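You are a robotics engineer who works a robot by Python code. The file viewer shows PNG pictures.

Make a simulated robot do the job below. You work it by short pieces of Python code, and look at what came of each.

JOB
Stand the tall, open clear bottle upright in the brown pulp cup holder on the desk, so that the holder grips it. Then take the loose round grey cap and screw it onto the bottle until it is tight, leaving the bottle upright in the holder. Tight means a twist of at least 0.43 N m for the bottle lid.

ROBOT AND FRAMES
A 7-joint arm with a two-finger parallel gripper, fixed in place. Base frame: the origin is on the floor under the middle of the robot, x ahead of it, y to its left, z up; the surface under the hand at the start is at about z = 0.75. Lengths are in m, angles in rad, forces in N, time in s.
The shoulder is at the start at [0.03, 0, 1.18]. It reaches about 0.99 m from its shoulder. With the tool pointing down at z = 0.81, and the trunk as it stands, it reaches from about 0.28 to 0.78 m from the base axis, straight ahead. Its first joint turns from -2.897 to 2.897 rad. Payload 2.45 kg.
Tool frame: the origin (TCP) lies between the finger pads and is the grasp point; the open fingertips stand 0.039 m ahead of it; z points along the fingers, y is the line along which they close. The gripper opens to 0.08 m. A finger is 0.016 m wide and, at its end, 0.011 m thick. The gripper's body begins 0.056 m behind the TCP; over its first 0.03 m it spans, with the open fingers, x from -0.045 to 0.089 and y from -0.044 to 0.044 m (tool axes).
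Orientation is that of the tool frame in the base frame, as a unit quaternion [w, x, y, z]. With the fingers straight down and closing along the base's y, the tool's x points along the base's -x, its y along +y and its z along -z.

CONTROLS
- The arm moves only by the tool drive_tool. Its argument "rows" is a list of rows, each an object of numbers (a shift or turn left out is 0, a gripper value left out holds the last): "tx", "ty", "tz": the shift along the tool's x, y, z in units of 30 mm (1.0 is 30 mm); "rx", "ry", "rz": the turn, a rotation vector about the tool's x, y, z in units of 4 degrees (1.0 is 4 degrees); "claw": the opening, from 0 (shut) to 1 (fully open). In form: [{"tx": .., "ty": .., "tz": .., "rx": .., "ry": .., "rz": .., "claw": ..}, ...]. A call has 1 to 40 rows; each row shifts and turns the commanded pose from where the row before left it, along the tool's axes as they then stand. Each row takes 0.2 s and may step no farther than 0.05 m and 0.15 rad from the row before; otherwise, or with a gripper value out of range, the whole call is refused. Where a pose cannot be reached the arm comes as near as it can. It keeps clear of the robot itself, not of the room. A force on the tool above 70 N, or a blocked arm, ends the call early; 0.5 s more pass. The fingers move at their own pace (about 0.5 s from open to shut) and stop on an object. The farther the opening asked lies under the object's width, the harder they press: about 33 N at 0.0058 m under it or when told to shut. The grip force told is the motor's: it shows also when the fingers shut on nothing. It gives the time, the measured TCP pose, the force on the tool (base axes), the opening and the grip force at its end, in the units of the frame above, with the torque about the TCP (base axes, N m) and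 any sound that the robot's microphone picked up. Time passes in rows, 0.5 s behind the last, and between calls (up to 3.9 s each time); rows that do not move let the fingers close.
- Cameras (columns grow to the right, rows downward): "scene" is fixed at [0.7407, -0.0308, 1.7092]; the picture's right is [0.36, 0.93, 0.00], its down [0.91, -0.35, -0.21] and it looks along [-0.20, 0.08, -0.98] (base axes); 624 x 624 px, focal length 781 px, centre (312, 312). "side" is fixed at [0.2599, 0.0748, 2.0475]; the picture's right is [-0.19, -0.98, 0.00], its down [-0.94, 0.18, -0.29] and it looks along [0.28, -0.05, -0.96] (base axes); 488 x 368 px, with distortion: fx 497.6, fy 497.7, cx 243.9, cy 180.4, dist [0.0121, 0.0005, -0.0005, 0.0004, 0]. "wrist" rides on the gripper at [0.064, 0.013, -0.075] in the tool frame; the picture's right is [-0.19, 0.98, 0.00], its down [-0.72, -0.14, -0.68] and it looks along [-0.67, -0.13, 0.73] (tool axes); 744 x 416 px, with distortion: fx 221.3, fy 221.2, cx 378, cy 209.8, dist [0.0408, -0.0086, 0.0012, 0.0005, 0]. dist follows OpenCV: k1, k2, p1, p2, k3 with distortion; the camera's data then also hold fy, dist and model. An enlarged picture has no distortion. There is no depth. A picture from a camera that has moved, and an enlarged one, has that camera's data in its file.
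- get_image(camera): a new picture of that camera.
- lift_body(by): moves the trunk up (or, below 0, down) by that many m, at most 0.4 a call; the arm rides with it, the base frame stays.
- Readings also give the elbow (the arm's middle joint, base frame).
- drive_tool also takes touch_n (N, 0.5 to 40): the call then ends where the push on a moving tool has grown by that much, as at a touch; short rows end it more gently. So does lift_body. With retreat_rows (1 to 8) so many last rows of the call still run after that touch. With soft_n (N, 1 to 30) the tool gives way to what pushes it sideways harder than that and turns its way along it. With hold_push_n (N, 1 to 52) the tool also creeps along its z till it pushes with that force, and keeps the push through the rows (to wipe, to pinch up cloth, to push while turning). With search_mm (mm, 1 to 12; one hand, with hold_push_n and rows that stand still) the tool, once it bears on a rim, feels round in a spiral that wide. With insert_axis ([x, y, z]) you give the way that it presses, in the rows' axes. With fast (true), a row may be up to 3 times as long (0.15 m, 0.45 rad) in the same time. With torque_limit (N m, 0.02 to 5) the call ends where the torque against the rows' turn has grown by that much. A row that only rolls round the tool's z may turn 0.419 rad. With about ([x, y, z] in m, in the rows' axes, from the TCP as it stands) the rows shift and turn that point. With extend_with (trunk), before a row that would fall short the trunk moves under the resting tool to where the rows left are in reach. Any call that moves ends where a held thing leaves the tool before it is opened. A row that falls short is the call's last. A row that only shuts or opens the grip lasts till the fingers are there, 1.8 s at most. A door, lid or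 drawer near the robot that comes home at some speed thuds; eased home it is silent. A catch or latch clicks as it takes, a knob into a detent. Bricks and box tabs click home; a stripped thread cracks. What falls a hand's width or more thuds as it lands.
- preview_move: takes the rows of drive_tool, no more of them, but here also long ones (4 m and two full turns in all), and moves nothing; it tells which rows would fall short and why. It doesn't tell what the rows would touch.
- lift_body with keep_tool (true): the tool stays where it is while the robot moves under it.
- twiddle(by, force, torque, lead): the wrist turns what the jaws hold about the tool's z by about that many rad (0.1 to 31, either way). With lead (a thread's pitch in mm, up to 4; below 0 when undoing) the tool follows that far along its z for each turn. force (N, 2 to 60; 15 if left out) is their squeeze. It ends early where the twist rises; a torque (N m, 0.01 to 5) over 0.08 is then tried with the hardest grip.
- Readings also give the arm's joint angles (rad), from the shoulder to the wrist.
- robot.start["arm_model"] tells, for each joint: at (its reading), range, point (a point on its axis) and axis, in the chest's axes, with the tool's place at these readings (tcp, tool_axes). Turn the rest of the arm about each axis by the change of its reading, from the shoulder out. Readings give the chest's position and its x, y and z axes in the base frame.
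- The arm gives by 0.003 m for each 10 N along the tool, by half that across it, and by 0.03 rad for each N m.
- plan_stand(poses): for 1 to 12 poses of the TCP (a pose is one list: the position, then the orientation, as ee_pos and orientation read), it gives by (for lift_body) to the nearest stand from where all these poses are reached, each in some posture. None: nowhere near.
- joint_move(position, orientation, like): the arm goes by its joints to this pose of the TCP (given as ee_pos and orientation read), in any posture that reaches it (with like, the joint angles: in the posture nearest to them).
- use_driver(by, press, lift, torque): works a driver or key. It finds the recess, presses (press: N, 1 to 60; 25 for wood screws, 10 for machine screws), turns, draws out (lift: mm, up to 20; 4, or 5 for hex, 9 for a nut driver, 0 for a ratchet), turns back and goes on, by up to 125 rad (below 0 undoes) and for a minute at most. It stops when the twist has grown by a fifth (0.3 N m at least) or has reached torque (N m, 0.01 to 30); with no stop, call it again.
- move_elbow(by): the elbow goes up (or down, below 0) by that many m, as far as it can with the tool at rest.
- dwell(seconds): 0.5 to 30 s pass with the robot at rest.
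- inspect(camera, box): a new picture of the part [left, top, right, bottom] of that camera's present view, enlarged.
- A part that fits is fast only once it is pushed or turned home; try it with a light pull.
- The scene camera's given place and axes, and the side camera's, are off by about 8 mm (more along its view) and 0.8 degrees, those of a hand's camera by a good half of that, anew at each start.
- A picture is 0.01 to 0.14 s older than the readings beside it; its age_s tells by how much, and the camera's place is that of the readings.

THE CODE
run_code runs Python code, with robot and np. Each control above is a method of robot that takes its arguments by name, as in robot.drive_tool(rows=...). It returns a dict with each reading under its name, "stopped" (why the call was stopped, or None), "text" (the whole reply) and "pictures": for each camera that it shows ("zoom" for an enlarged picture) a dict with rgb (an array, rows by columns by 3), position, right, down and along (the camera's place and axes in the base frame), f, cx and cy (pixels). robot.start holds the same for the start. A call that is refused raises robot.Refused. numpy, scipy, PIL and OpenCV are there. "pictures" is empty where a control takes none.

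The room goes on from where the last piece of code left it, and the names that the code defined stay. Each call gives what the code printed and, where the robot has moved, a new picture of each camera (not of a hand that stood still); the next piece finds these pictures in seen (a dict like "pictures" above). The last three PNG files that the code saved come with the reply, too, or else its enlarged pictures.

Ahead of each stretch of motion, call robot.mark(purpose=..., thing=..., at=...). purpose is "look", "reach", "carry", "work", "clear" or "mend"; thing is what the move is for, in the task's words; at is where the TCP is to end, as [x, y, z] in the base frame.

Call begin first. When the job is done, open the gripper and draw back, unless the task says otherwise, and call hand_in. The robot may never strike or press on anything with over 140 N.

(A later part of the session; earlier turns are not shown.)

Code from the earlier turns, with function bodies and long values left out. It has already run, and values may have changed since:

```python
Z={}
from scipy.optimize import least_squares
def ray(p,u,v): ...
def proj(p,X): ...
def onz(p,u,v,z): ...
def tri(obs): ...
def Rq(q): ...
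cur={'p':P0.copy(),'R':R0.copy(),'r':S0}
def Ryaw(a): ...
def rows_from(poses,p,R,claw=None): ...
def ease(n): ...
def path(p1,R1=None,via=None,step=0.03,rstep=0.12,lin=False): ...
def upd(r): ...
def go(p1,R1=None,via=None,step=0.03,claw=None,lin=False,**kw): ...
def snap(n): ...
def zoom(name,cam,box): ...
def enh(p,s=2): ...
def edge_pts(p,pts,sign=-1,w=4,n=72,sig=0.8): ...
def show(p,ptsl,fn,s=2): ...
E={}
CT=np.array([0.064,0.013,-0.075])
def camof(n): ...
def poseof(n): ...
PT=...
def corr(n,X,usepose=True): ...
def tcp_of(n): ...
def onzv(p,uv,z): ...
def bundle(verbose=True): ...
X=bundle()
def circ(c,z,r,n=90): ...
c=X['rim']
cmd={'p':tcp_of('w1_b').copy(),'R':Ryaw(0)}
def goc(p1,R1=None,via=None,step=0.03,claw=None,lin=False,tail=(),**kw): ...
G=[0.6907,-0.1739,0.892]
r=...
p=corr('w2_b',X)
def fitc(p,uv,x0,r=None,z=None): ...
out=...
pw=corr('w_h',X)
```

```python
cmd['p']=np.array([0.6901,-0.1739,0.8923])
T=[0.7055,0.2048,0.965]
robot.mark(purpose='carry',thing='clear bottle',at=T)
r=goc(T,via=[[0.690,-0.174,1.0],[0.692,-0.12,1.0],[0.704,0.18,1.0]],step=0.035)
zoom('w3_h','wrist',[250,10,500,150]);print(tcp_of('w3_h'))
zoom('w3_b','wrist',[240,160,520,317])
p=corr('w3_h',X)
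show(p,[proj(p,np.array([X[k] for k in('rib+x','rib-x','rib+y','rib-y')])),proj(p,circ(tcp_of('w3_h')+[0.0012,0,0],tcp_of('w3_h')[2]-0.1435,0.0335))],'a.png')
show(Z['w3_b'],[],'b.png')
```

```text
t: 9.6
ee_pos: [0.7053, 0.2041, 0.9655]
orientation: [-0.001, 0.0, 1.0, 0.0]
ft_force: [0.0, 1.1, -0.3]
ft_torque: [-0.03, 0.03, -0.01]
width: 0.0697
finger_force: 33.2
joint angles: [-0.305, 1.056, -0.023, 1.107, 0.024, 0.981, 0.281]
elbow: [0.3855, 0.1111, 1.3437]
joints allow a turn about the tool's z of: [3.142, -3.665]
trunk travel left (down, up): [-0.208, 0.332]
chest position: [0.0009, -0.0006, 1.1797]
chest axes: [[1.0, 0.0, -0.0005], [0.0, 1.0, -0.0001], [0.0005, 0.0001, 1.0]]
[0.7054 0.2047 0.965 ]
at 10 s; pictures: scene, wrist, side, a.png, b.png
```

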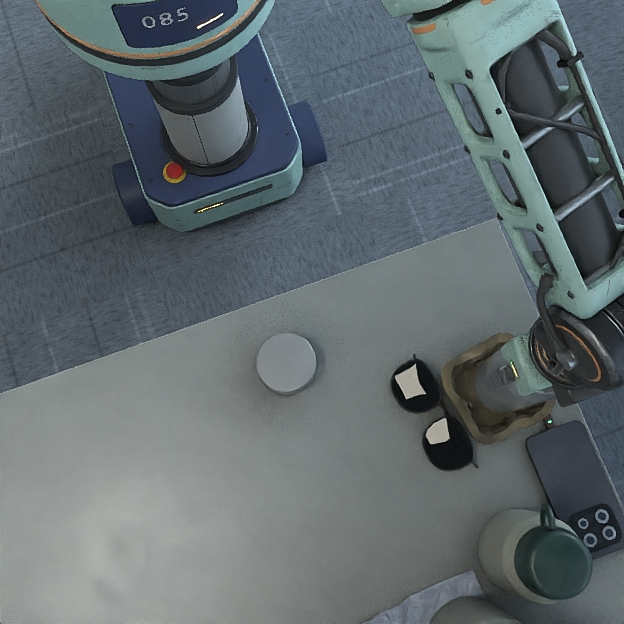

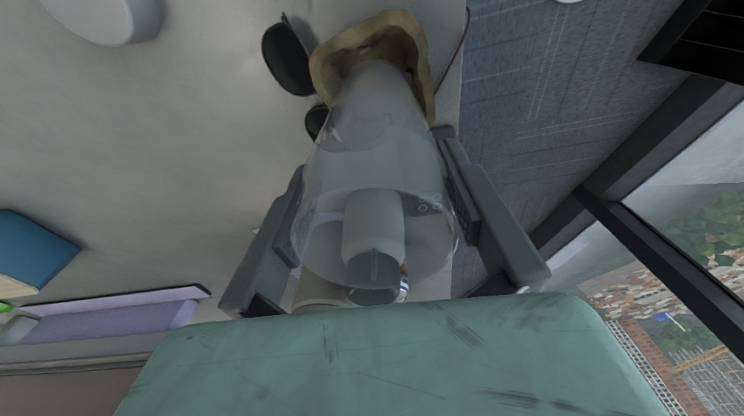

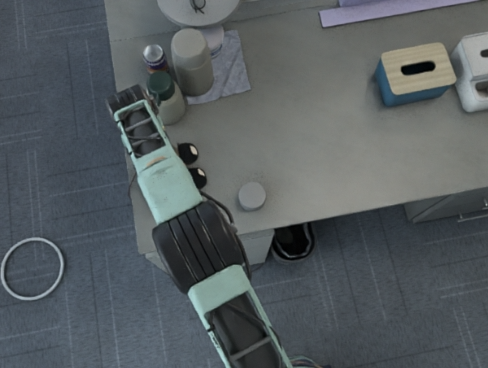

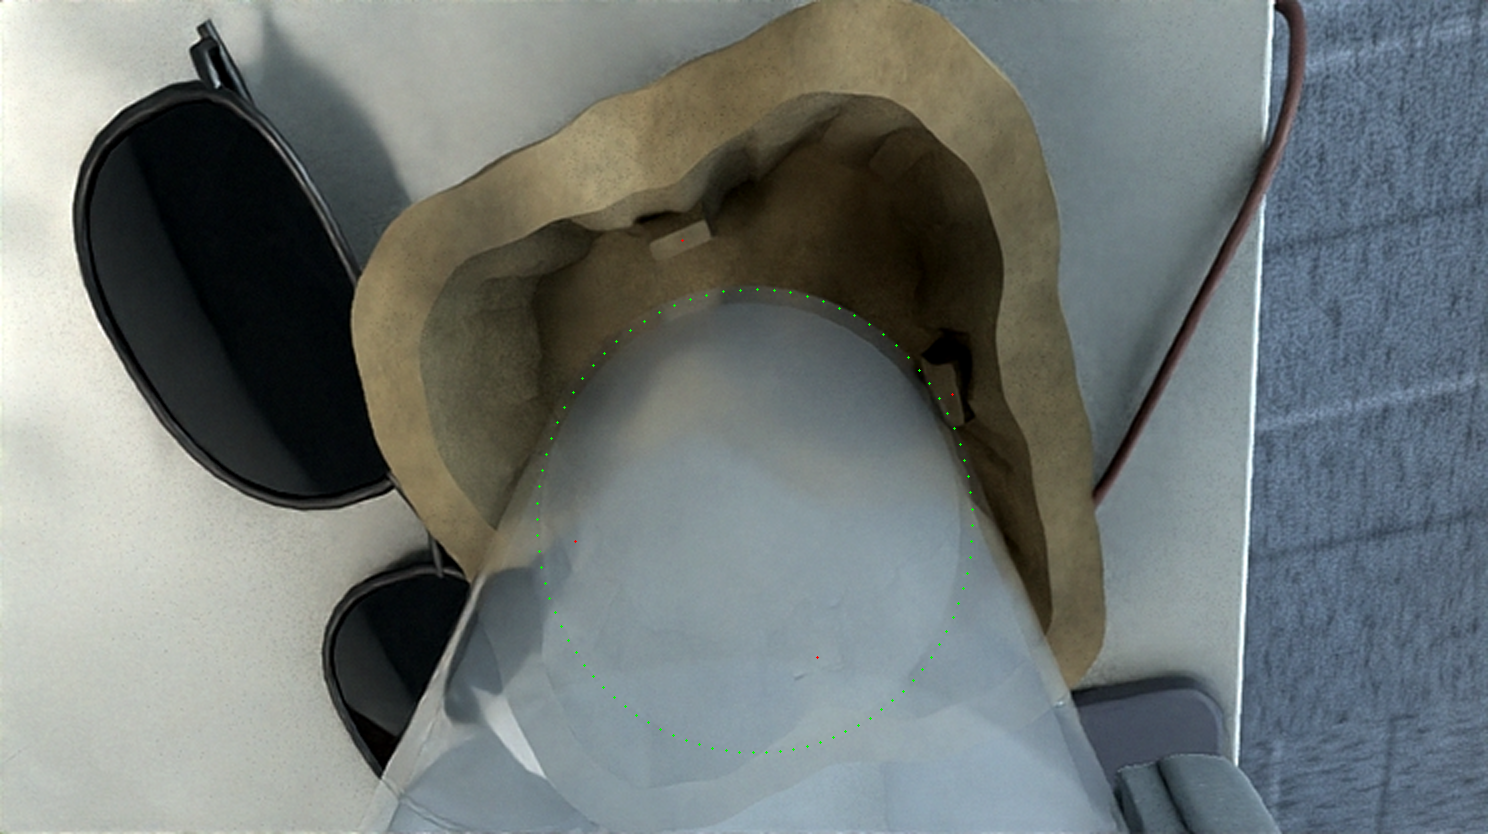

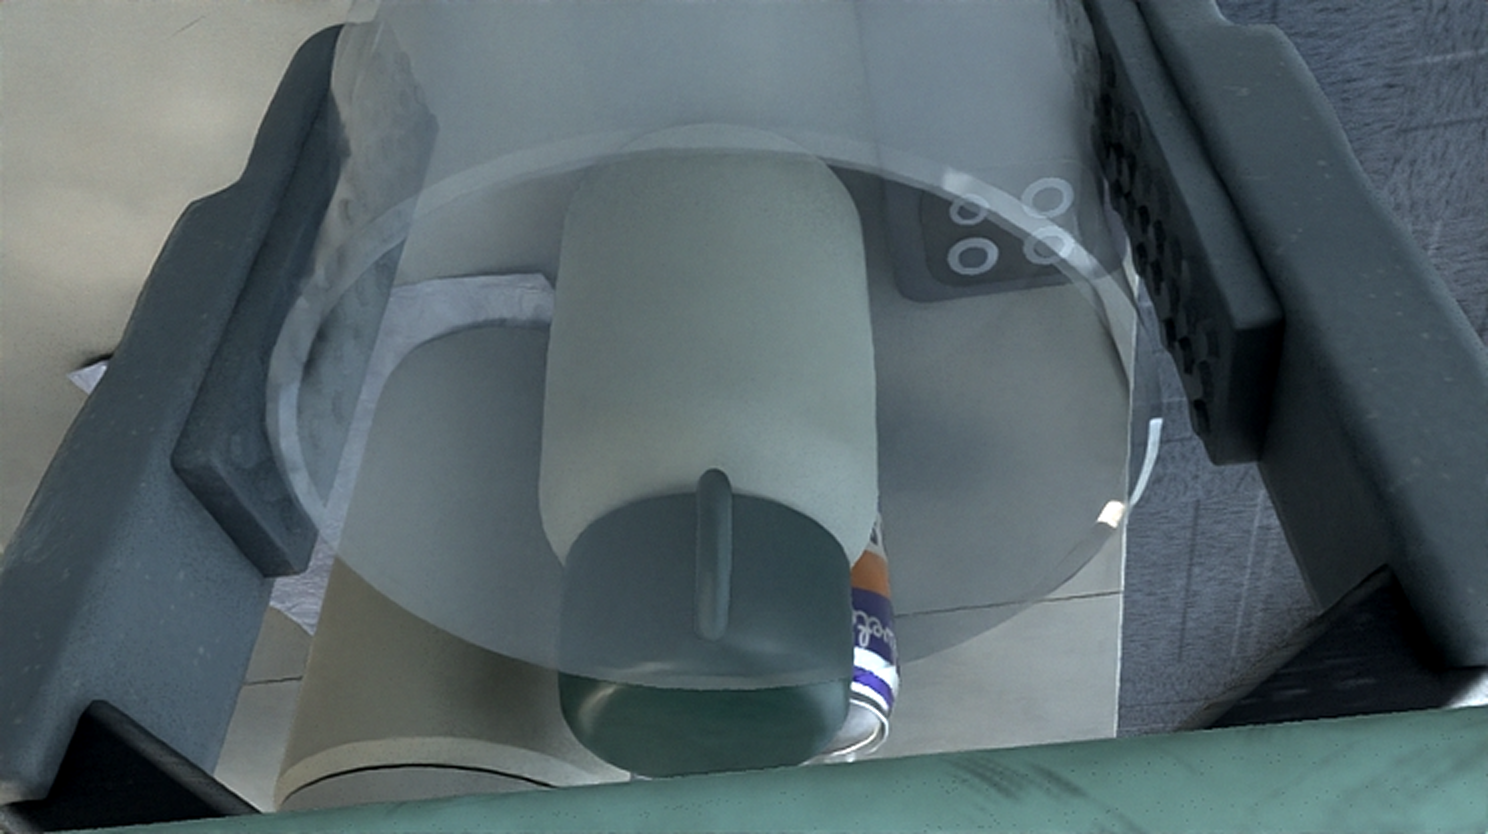

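```python
PT['rib-x'].append(('w3_h',340.3,120.3));PT['rib+y'].append(('w3_h',472,197.5))
PT['lensA'].append(('w3_b',523.5,98.5));PT['lensB'].append(('w3_b',484.5,104));PT['lensC'].append(('w3_b',524.5,122.5))
PT['napk'].append(('w3_b',33.5,188));PT['napk2'].append(('w3_b',271,137))
X=bundle()
H=np.mean([X[k] for k in('rib+x','rib-x','rib+y','rib-y')],0);print(H)
E['w3_b']=np.array([(265,410),(283,320),(350,235),(450,178),(560,140),(715,124),(850,138),(960,172),(1060,230),(1125,305),(1162,420),(1148,480),(1080,570),(980,635),(720,689),(600,680),(480,650),(400,605),(290,495)])/2
print(fitc(corr('w3_b',X),E['w3_b'],[0.706,0.205,0.988],r=X['rim'][3]),tcp_of('w3_b'))
```

```text
wrist [ 0.002   0.0013  0.0001 -0.0007 -0.002   0.0006] +- [0.001  0.0004 0.0017 0.0025 0.0031 0.0023]
scene [ 0.0005 -0.0019  0.0002 -0.0065  0.0067  0.0224] +- [0.0044 0.0044 0.0029 0.005  0.0051 0.0031]
side [ 0.002  -0.0046 -0.0025 -0.0035 -0.0003  0.0009] +- [0.0047 0.0058 0.0042 0.0043 0.004  0.003 ]
pad [ 0.0074  0.0404  0.039  -0.0196] +- [0.0002 0.0006 0.001  0.0012]
lensA [0.8875 0.2686 0.7576] +- [0.0019 0.0014 0.0028]
lensB [0.8882 0.245  0.7572] +- [0.0019 0.0014 0.003 ]
lensC [0.907  0.268  0.7587] +- [0.002  0.0015 0.003 ]
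napk [ 0.9067 -0.0794  0.7536] +- [0.0022 0.0014 0.0028]
rib+y [0.702  0.2393 0.7784] +- [0.0015 0.0011 0.0027]
rib+x [0.7422 0.209  0.7786] +- [0.0015 0.0012 0.0025]
rib-y [0.7122 0.1687 0.7786] +- [0.0015 0.0012 0.0038]
rib-x [0.6717 0.1993 0.7771] +- [0.0014 0.001  0.0033]
scrA [ 0.6532 -0.2797  0.751 ] +- [0.0018 0.0015 0.0036]
scrB [ 0.6841 -0.1103  0.745 ] +- [0.0019 0.0012 0.004 ]
scrC [ 0.6903 -0.0768  0.7507] +- [0.0019 0.0014 0.0039]
scrD [ 0.7265 -0.0695  0.7466] +- [0.0024 0.0015 0.0045]
napk2 [0.894  0.1051 0.751 ] +- [0.0019 0.0015 0.003 ]
rim [ 0.6904 -0.1739  0.9152  0.0308] +- [0.0013 0.0007 0.0021 0.0001]
posew3 [ 0.      0.0001 -0.0001  0.0003  0.0001  0.0001] +- [0.0006 0.0007 0.0007 0.0015 0.0014 0.0014]
posew [ 0.0001  0.      0.      0.     -0.0001 -0.0003] +- [0.0006 0.0006 0.0006 0.0012 0.0013 0.0013]
posew1 [-0.0001 -0.      0.0001 -0.0001 -0.0002 -0.0002] +- [0.0006 0.0006 0.0006 0.0013 0.0014 0.0013]
{'pw': 0.38, 'pscene': 1.11, 'pside': 0.39, 'posew3': 0.11, 'posew': 0.08, 'posew1': 0.1, 'pad': 0.07, 'lensA': 0.25, 'lensB': 0.19, 'lensC': 0.36, 'napk': 0.11, 'rib+y': 0.56, 'rib+x': 0.14, 'rib-y': 0.22, 'rib-x': 0.41, 'scrA': 0.04, 'scrB': 0.22, 'scrC': 0.56, 'scrD': 0.0, 'napk2': 0.93, 'rimw1_b': 0.18, 'rimw_b': 0.24, 'rimsc_b': 0.21, 'rimsi_b': 0.16, 'fi': 0.48}
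[0.707  0.2041 0.7782]
(array([0.706 , 0.2045, 0.9888]), 7.89706210654606e-05) [0.7054 0.2047 0.965 ]
at 10 s; pictures: none, as the robot has not moved
```

```python
T=[0.7064,0.2043,0.893]
robot.mark(purpose='carry',thing='clear bottle',at=T)
r=goc([0.7064,0.2043,0.932],step=0.012)
if not r['stopped'] and np.linalg.norm(r['ft_force'])<4:
    r=goc(T,step=0.004,lin=True,touch_n=20)
zoom('w4_h','wrist',[230,10,520,172]);print(tcp_of('w4_h'))
zoom('w4_b','wrist',[240,160,520,317]);zoom('sc4_h','scene',[425,315,575,465]);
```

```text
t: 11.7
ee_pos: [0.7067, 0.2039, 0.9314]
orientation: [-0.001, 0.0, 1.0, 0.0]
ft_force: [-0.6, 0.1, -1.2]
ft_torque: [0.02, -0.01, 0.01]
width: 0.0697
finger_force: 32.7
joint angles: [-0.302, 1.11, -0.023, 1.093, 0.024, 0.941, 0.279]
elbow: [0.3943, 0.111, 1.3287]
joints allow a turn about the tool's z of: [3.142, -3.665]
trunk travel left (down, up): [-0.208, 0.332]
chest position: [0.0008, -0.0007, 1.1797]
chest axes: [[1.0, 0.0, -0.0005], [0.0, 1.0, -0.0001], [0.0005, 0.0001, 1.0]]
t: 14.1
ee_pos: [0.7064, 0.2025, 0.8972]
orientation: [-0.001, 0.0, 1.0, -0.001]
ft_force: [-0.5, -0.6, 4.3]
ft_torque: [-0.05, 0.14, 0.01]
width: 0.0697
finger_force: 32.7
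joint angles: [-0.304, 1.171, -0.021, 1.068, 0.024, 0.904, 0.279]
elbow: [0.4006, 0.1183, 1.3021]
joints allow a turn about the tool's z of: [3.142, -3.665]
trunk travel left (down, up): [-0.208, 0.332]
chest position: [0.0003, -0.0008, 1.1798]
chest axes: [[1.0, 0.0, 0.0], [0.0, 1.0, 0.0], [0.0, 0.0, 1.0]]
[0.7063 0.2032 0.897 ]
at 14 s; pictures: scene, wrist, side, 031_zoom.png, 032_zoom.png, 033_zoom.png
```

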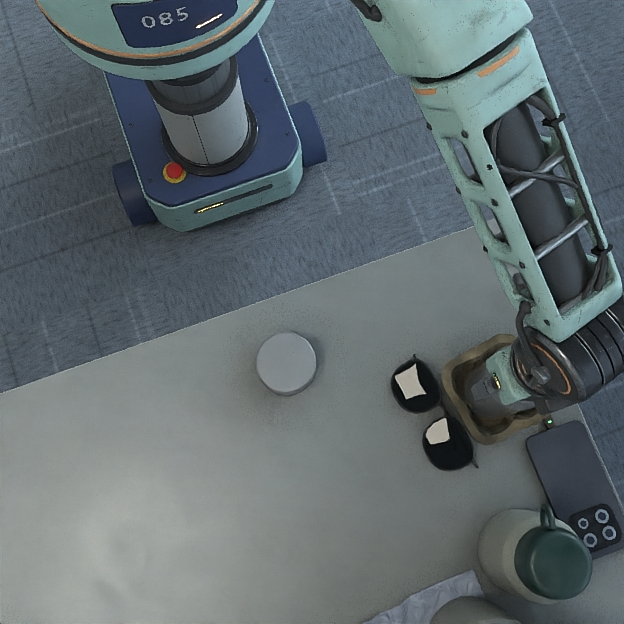

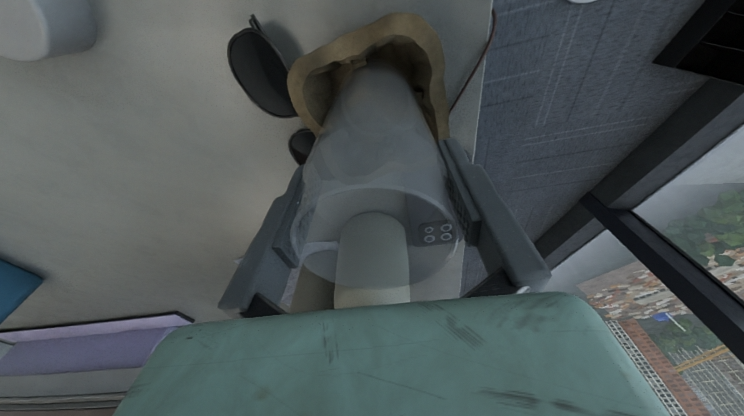

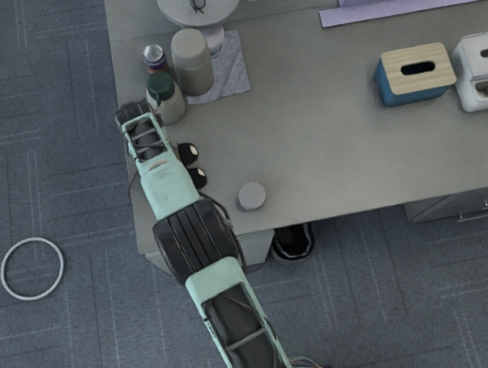

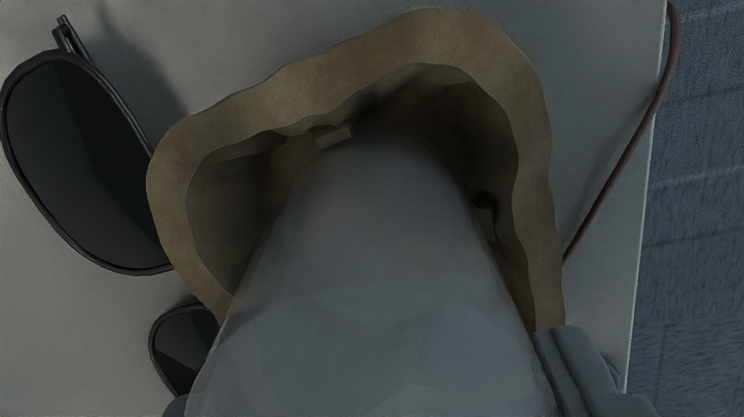

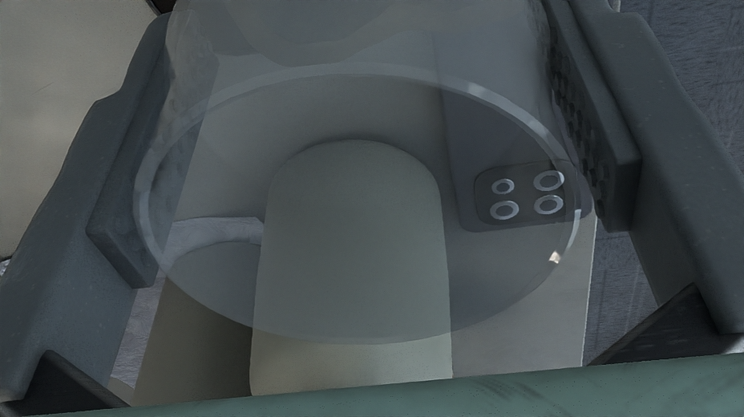

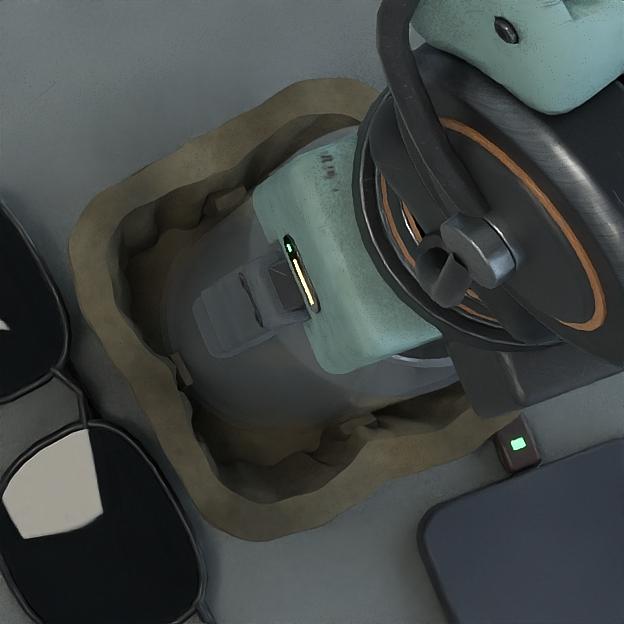

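```python
print(r['stopped'],cmd)
print({k:v for k,v in r.items() if k not in('pictures','text')})
show(Z['w4_h'],[],'a.png');show(Z['sc4_h'],[],'b.png');show(Z['sc_h'],[],'c.png')
```

```text
None {'p': array([0.7064, 0.2043, 0.893 ]), 'R': array([[-1.,  0.,  0.],
       [ 0.,  1.,  0.],
       [ 0.,  0., -1.]])}
{'stopped': None, 't': 14.1, 'ee_pos': [0.7064, 0.2025, 0.8972], 'orientation': [-0.001, 0.0, 1.0, -0.001], 'ft_force': [-0.5, -0.6, 4.3], 'ft_torque': [-0.05, 0.14, 0.01], 'width': 0.0697, 'finger_force': 32.7, 'joint angles': [-0.304, 1.171, -0.021, 1.068, 0.024, 0.904, 0.279], 'elbow': [0.4006, 0.1183, 1.3021], "joints allow a turn about the tool's z of": [3.142, -3.665], 'trunk travel left (down, up)': [-0.208, 0.332], 'chest position': [0.0003, -0.0008, 1.1798], 'chest axes': [[1.0, 0.0, 0.0], [0.0, 1.0, 0.0], [0.0, 0.0, 1.0]]}
at 14 s; pictures: a.png, b.png, c.png
```

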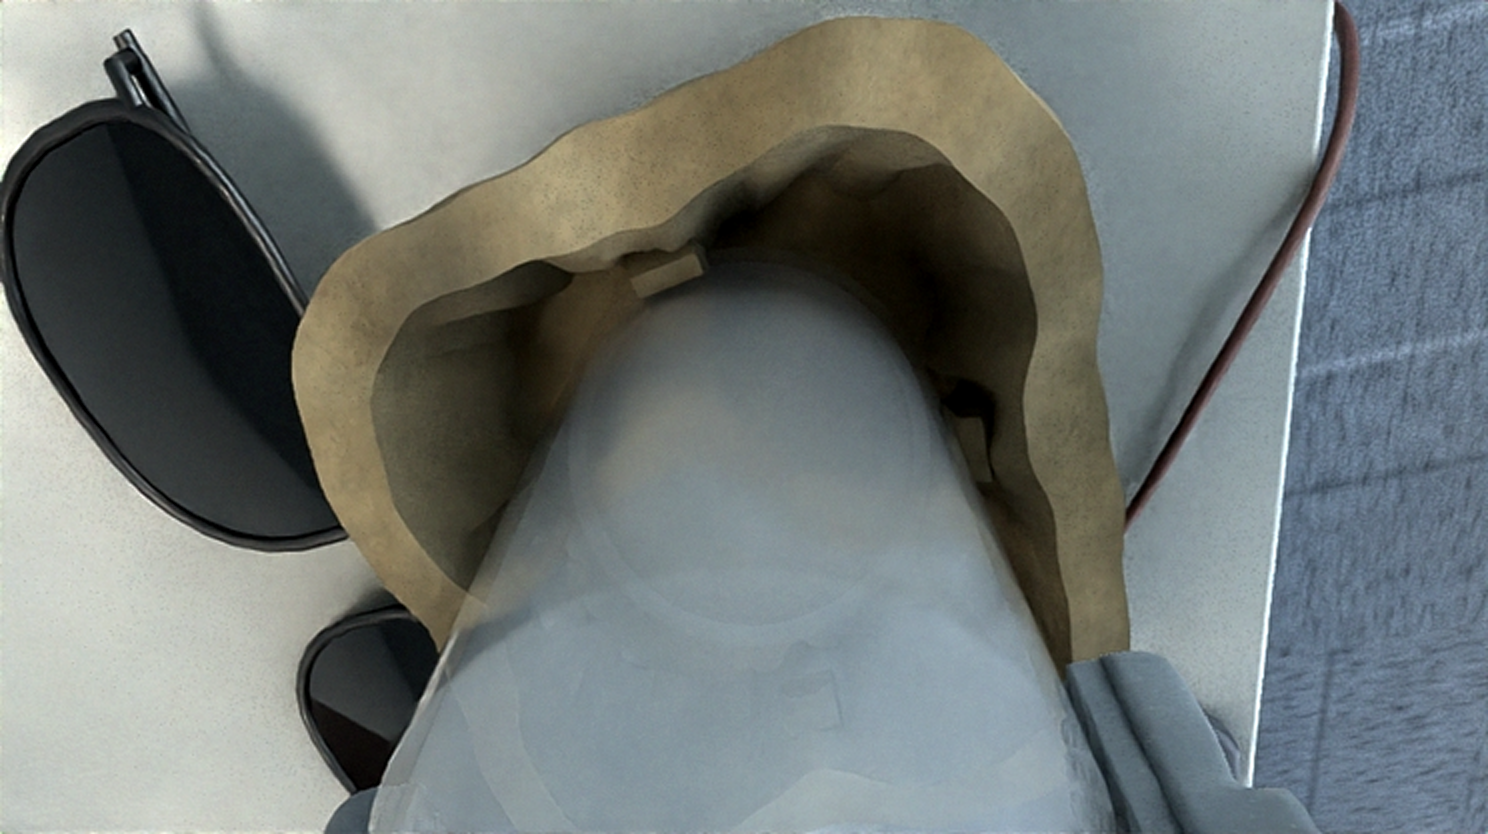

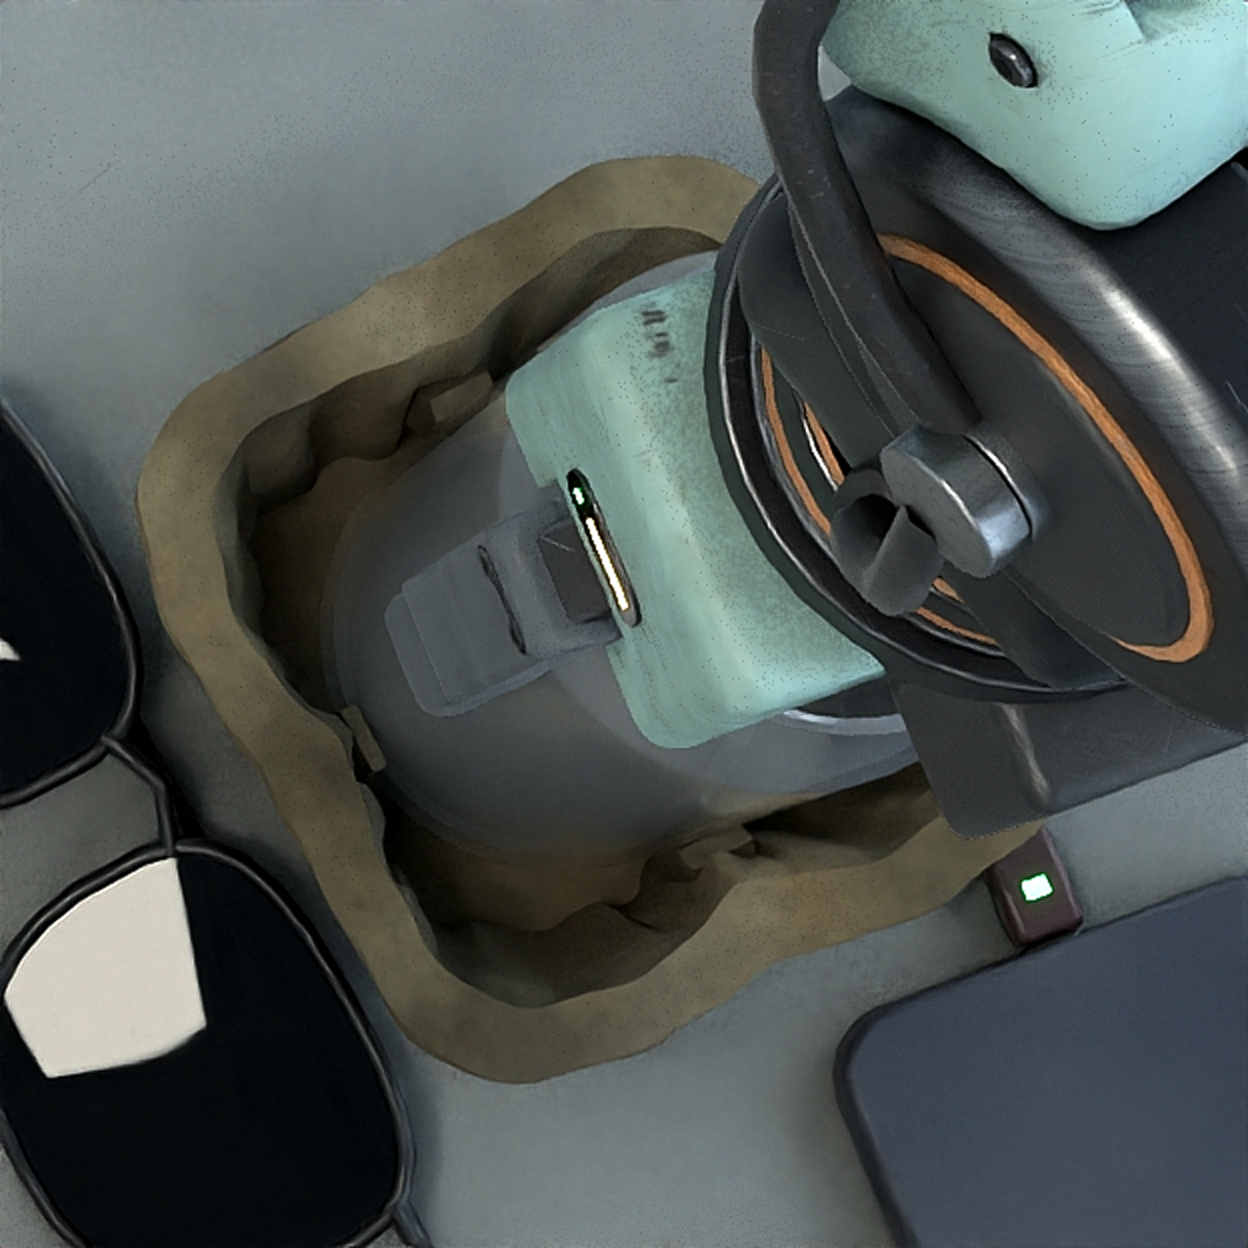

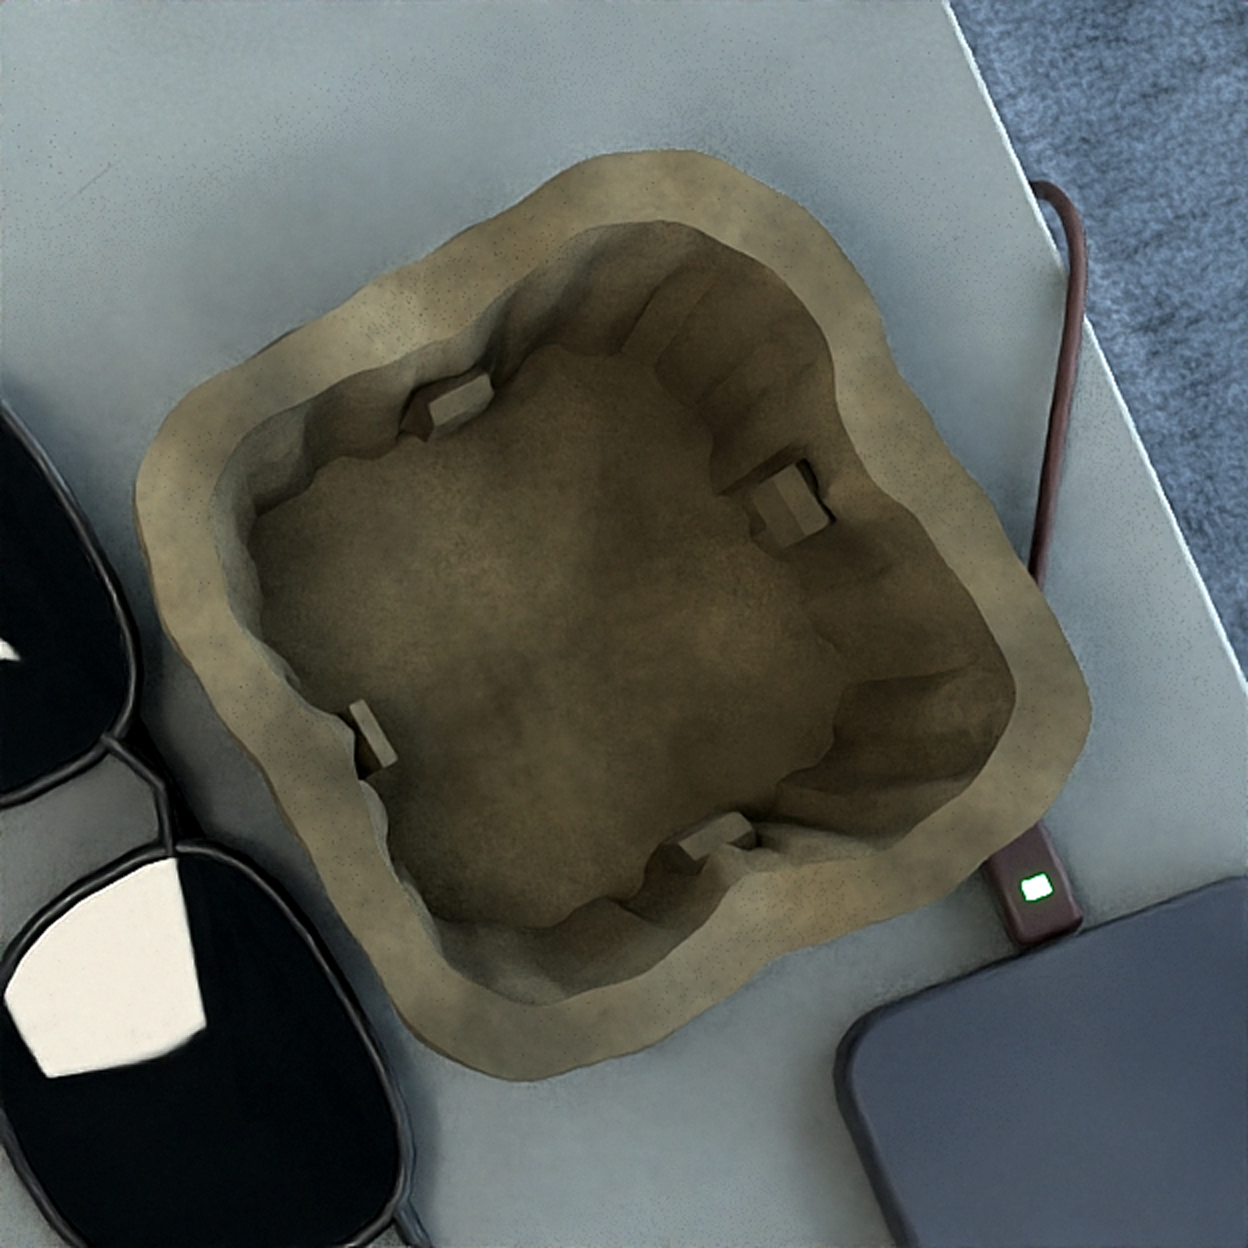

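```python
robot.mark(purpose='work',thing='clear bottle',at=[0.7064,0.2035,0.894])
r=upd(robot.drive_tool(rows=[{'tz':0.0015/0.03}]*4,touch_n=12))
print(r['stopped'])
zoom('w5_b','wrist',[240,160,520,317]);print(tcp_of('w5_b'))
```

```text
t: 15.1
ee_pos: [0.7065, 0.2025, 0.8969]
orientation: [0.0, 0.0, 1.0, 0.0]
ft_force: [-1.2, -1.6, 14.5]
ft_torque: [-0.09, 0.2, -0.02]
width: 0.0697
finger_force: 33.0
joint angles: [-0.304, 1.173, -0.021, 1.066, 0.024, 0.904, 0.281]
elbow: [0.4013, 0.117, 1.2983]
joints allow a turn about the tool's z of: [3.142, -3.665]
trunk travel left (down, up): [-0.208, 0.332]
chest position: [-0.0011, 0.0004, 1.1804]
chest axes: [[1.0, 0.0, 0.0006], [0.0, 1.0, 0.0002], [-0.0006, -0.0002, 1.0]]
None
[0.7065 0.2034 0.8968]
at 15 s; pictures: scene, wrist, side, 036_zoom.png
```

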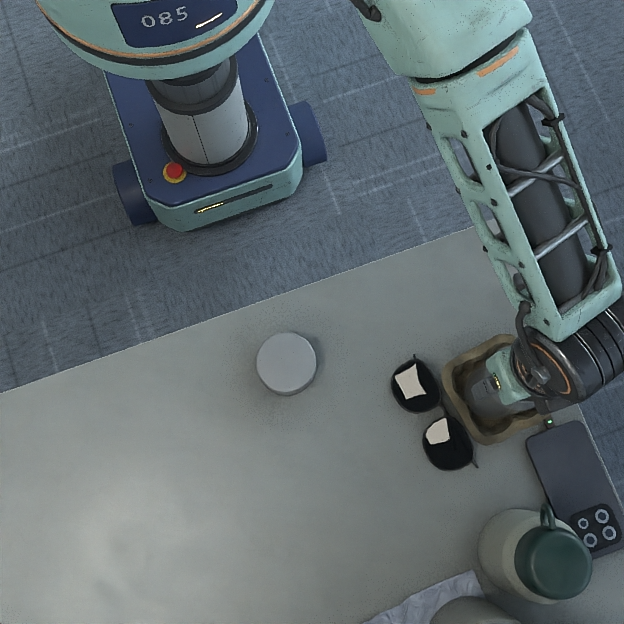

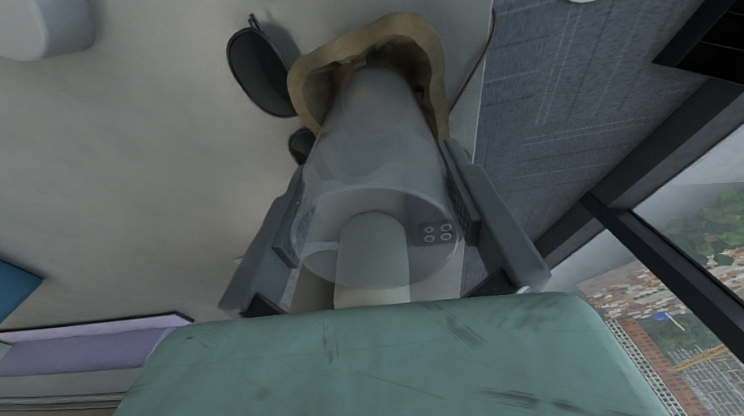

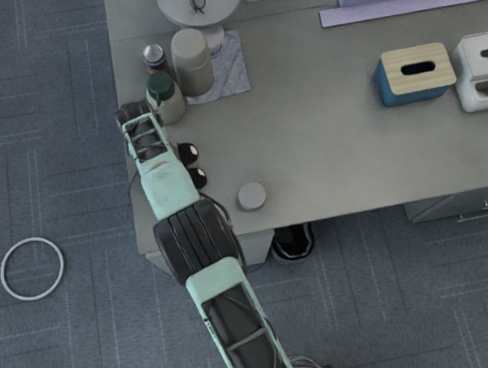

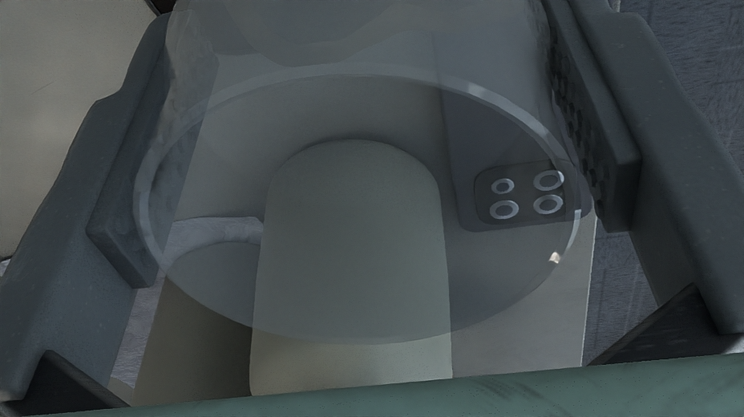

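```python
robot.mark(purpose='clear',thing='clear bottle',at=[0.7065,0.2035,0.98])
up=np.diff(np.r_[0,ease(6)])*0.084
r=upd(robot.drive_tool(rows=[{'tz':-0.15,'claw':1.0},{'claw':1.0},{}]+[{'tz':float(-u/0.03)} for u in up]))
zoom('w6_b','wrist',[220,20,530,194]);print(tcp_of('w6_b'))
zoom('sc6_h','scene',[425,315,575,465]);zoom('w6_c','wrist',[0,0,240,135]);
```

```text
t: 17.3
ee_pos: [0.7054, 0.2031, 0.9748]
orientation: [0.0, 0.0, 1.0, -0.001]
ft_force: [0.2, -0.3, 0.2]
ft_torque: [0.02, 0.01, 0.01]
width: 0.08
finger_force: 0.0
joint angles: [-0.305, 1.04, -0.023, 1.112, 0.023, 0.991, 0.281]
elbow: [0.3832, 0.1098, 1.3506]
joints allow a turn about the tool's z of: [3.142, -3.665]
trunk travel left (down, up): [-0.208, 0.332]
chest position: [-0.0006, 0.0002, 1.1794]
chest axes: [[1.0, 0.0, -0.0003], [0.0, 1.0, -0.0001], [0.0003, 0.0001, 1.0]]
[0.7055 0.2035 0.975 ]
at 17 s; pictures: scene, wrist, side, 039_zoom.png, 040_zoom.png, 041_zoom.png
```

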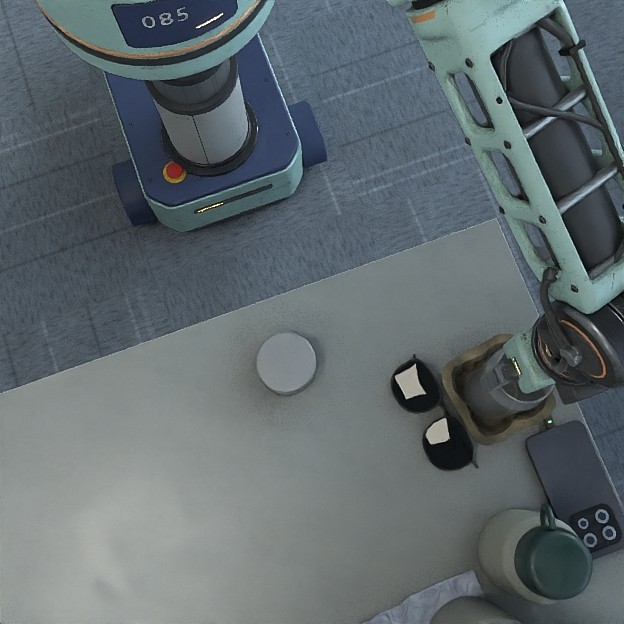

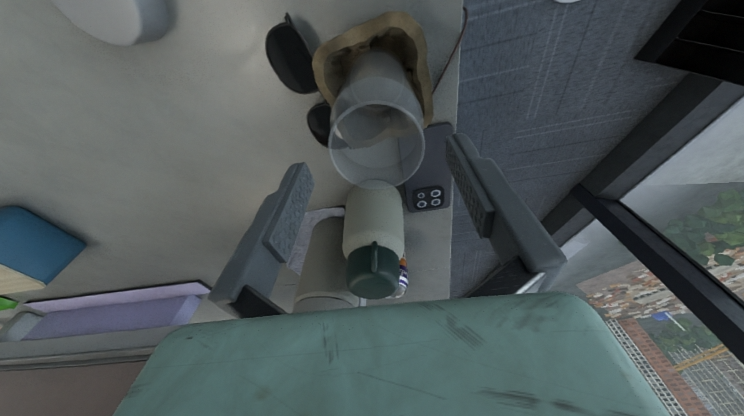

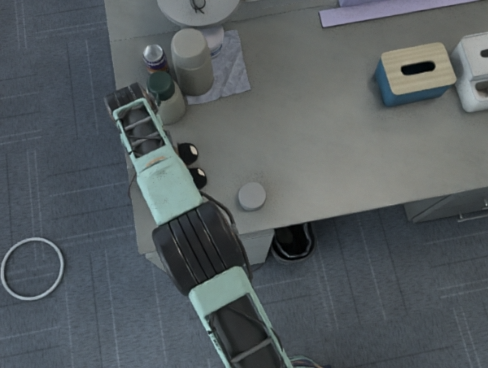

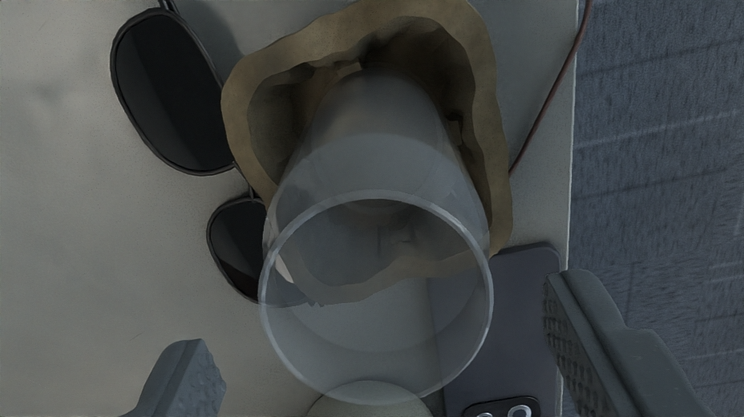

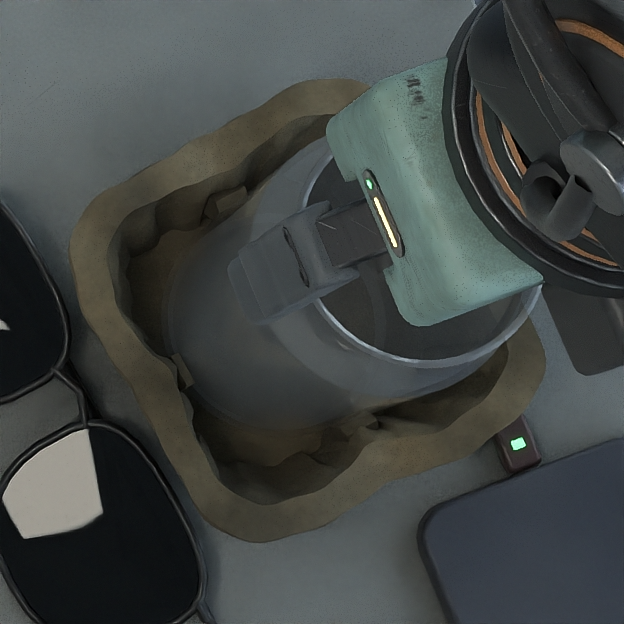

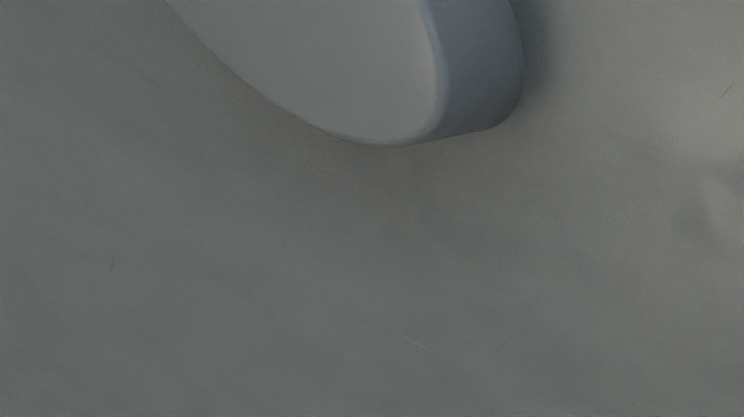

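```python
E['w6_b']=edge_pts(Z['w6_b'],[(258,295),(375,189),(494,297),(375,406),(285,228),(325,200),(430,203),(470,232),(475,355),(430,395),(320,394),(278,355)],w=3)
print('rim',fitc(corr('w6_b',X),E['w6_b'],[0.706,0.205,0.92],r=X['rim'][3]))
# cap silhouettes
SIL={'sc_c':[(123,320),(135,245),(175,187),(235,147),(305,134),(380,150),(440,192),(475,250),(488,330),(475,405),(435,465),(380,500),(315,514),(240,497),(175,450),(138,390)],
'si_c':[(162,185),(172,137),(205,108),(245,99),(290,112),(318,140),(330,185),(322,228),(295,263),(248,278),(200,265),(170,230)],
'w_c':[(238,215),(250,155),(290,105),(335,78),(380,69),(420,82),(470,120),(492,150),(498,195),(478,258),(435,310),(385,334),(345,339),(305,328),(275,298),(245,252)],
'w6_c':[(167,0),(220,60),(290,111),(350,140),(390,146),(440,138),(495,127),(517,103),(525,65),(519,25)]}
def cyl_sd(p,uv,x,zb,rr=0.002):
    c=x[:2];zt,r=x[2],x[3]
    Q=proj(p,np.vstack([circ(c,zb,r,180),circ(c,zt-rr,r,180),circ(c,zt-0.3*rr,r-0.3*rr,180),circ(c,zt,r-rr,180)]))
    from scipy.spatial import ConvexHull
    h=ConvexHull(Q); return (np.array(uv,float)@h.equations[:,:2].T+h.equations[:,2]).max(1)
s=least_squares(lambda x:np.concatenate([cyl_sd(corr(n,X),uv,x,x[4]) for n,uv in SIL.items()]),[0.594,-0.018,0.775,0.035,0.75],x_scale=0.001,diff_step=1e-4)
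cap=s.x;print('cap',cap,np.sqrt(np.mean(s.fun**2)))
show(Z['w6_b'],[E['w6_b']],'a.png')
for n,fn in (('w_c','b.png'),('sc_c','c.png')):
    p=corr(n,X);show(p,[proj(p,circ(cap,cap[2]-0.002,cap[3])),proj(p,circ(cap,cap[4],cap[3]))],fn)
```

```text
rim (array([0.7081, 0.2037, 0.9199]), 7.136291814561005e-05)
cap [ 0.5911 -0.0203  0.7826  0.0365  0.747 ] 1.3726087098155026
at 17 s; pictures: a.png, b.png, c.png
```

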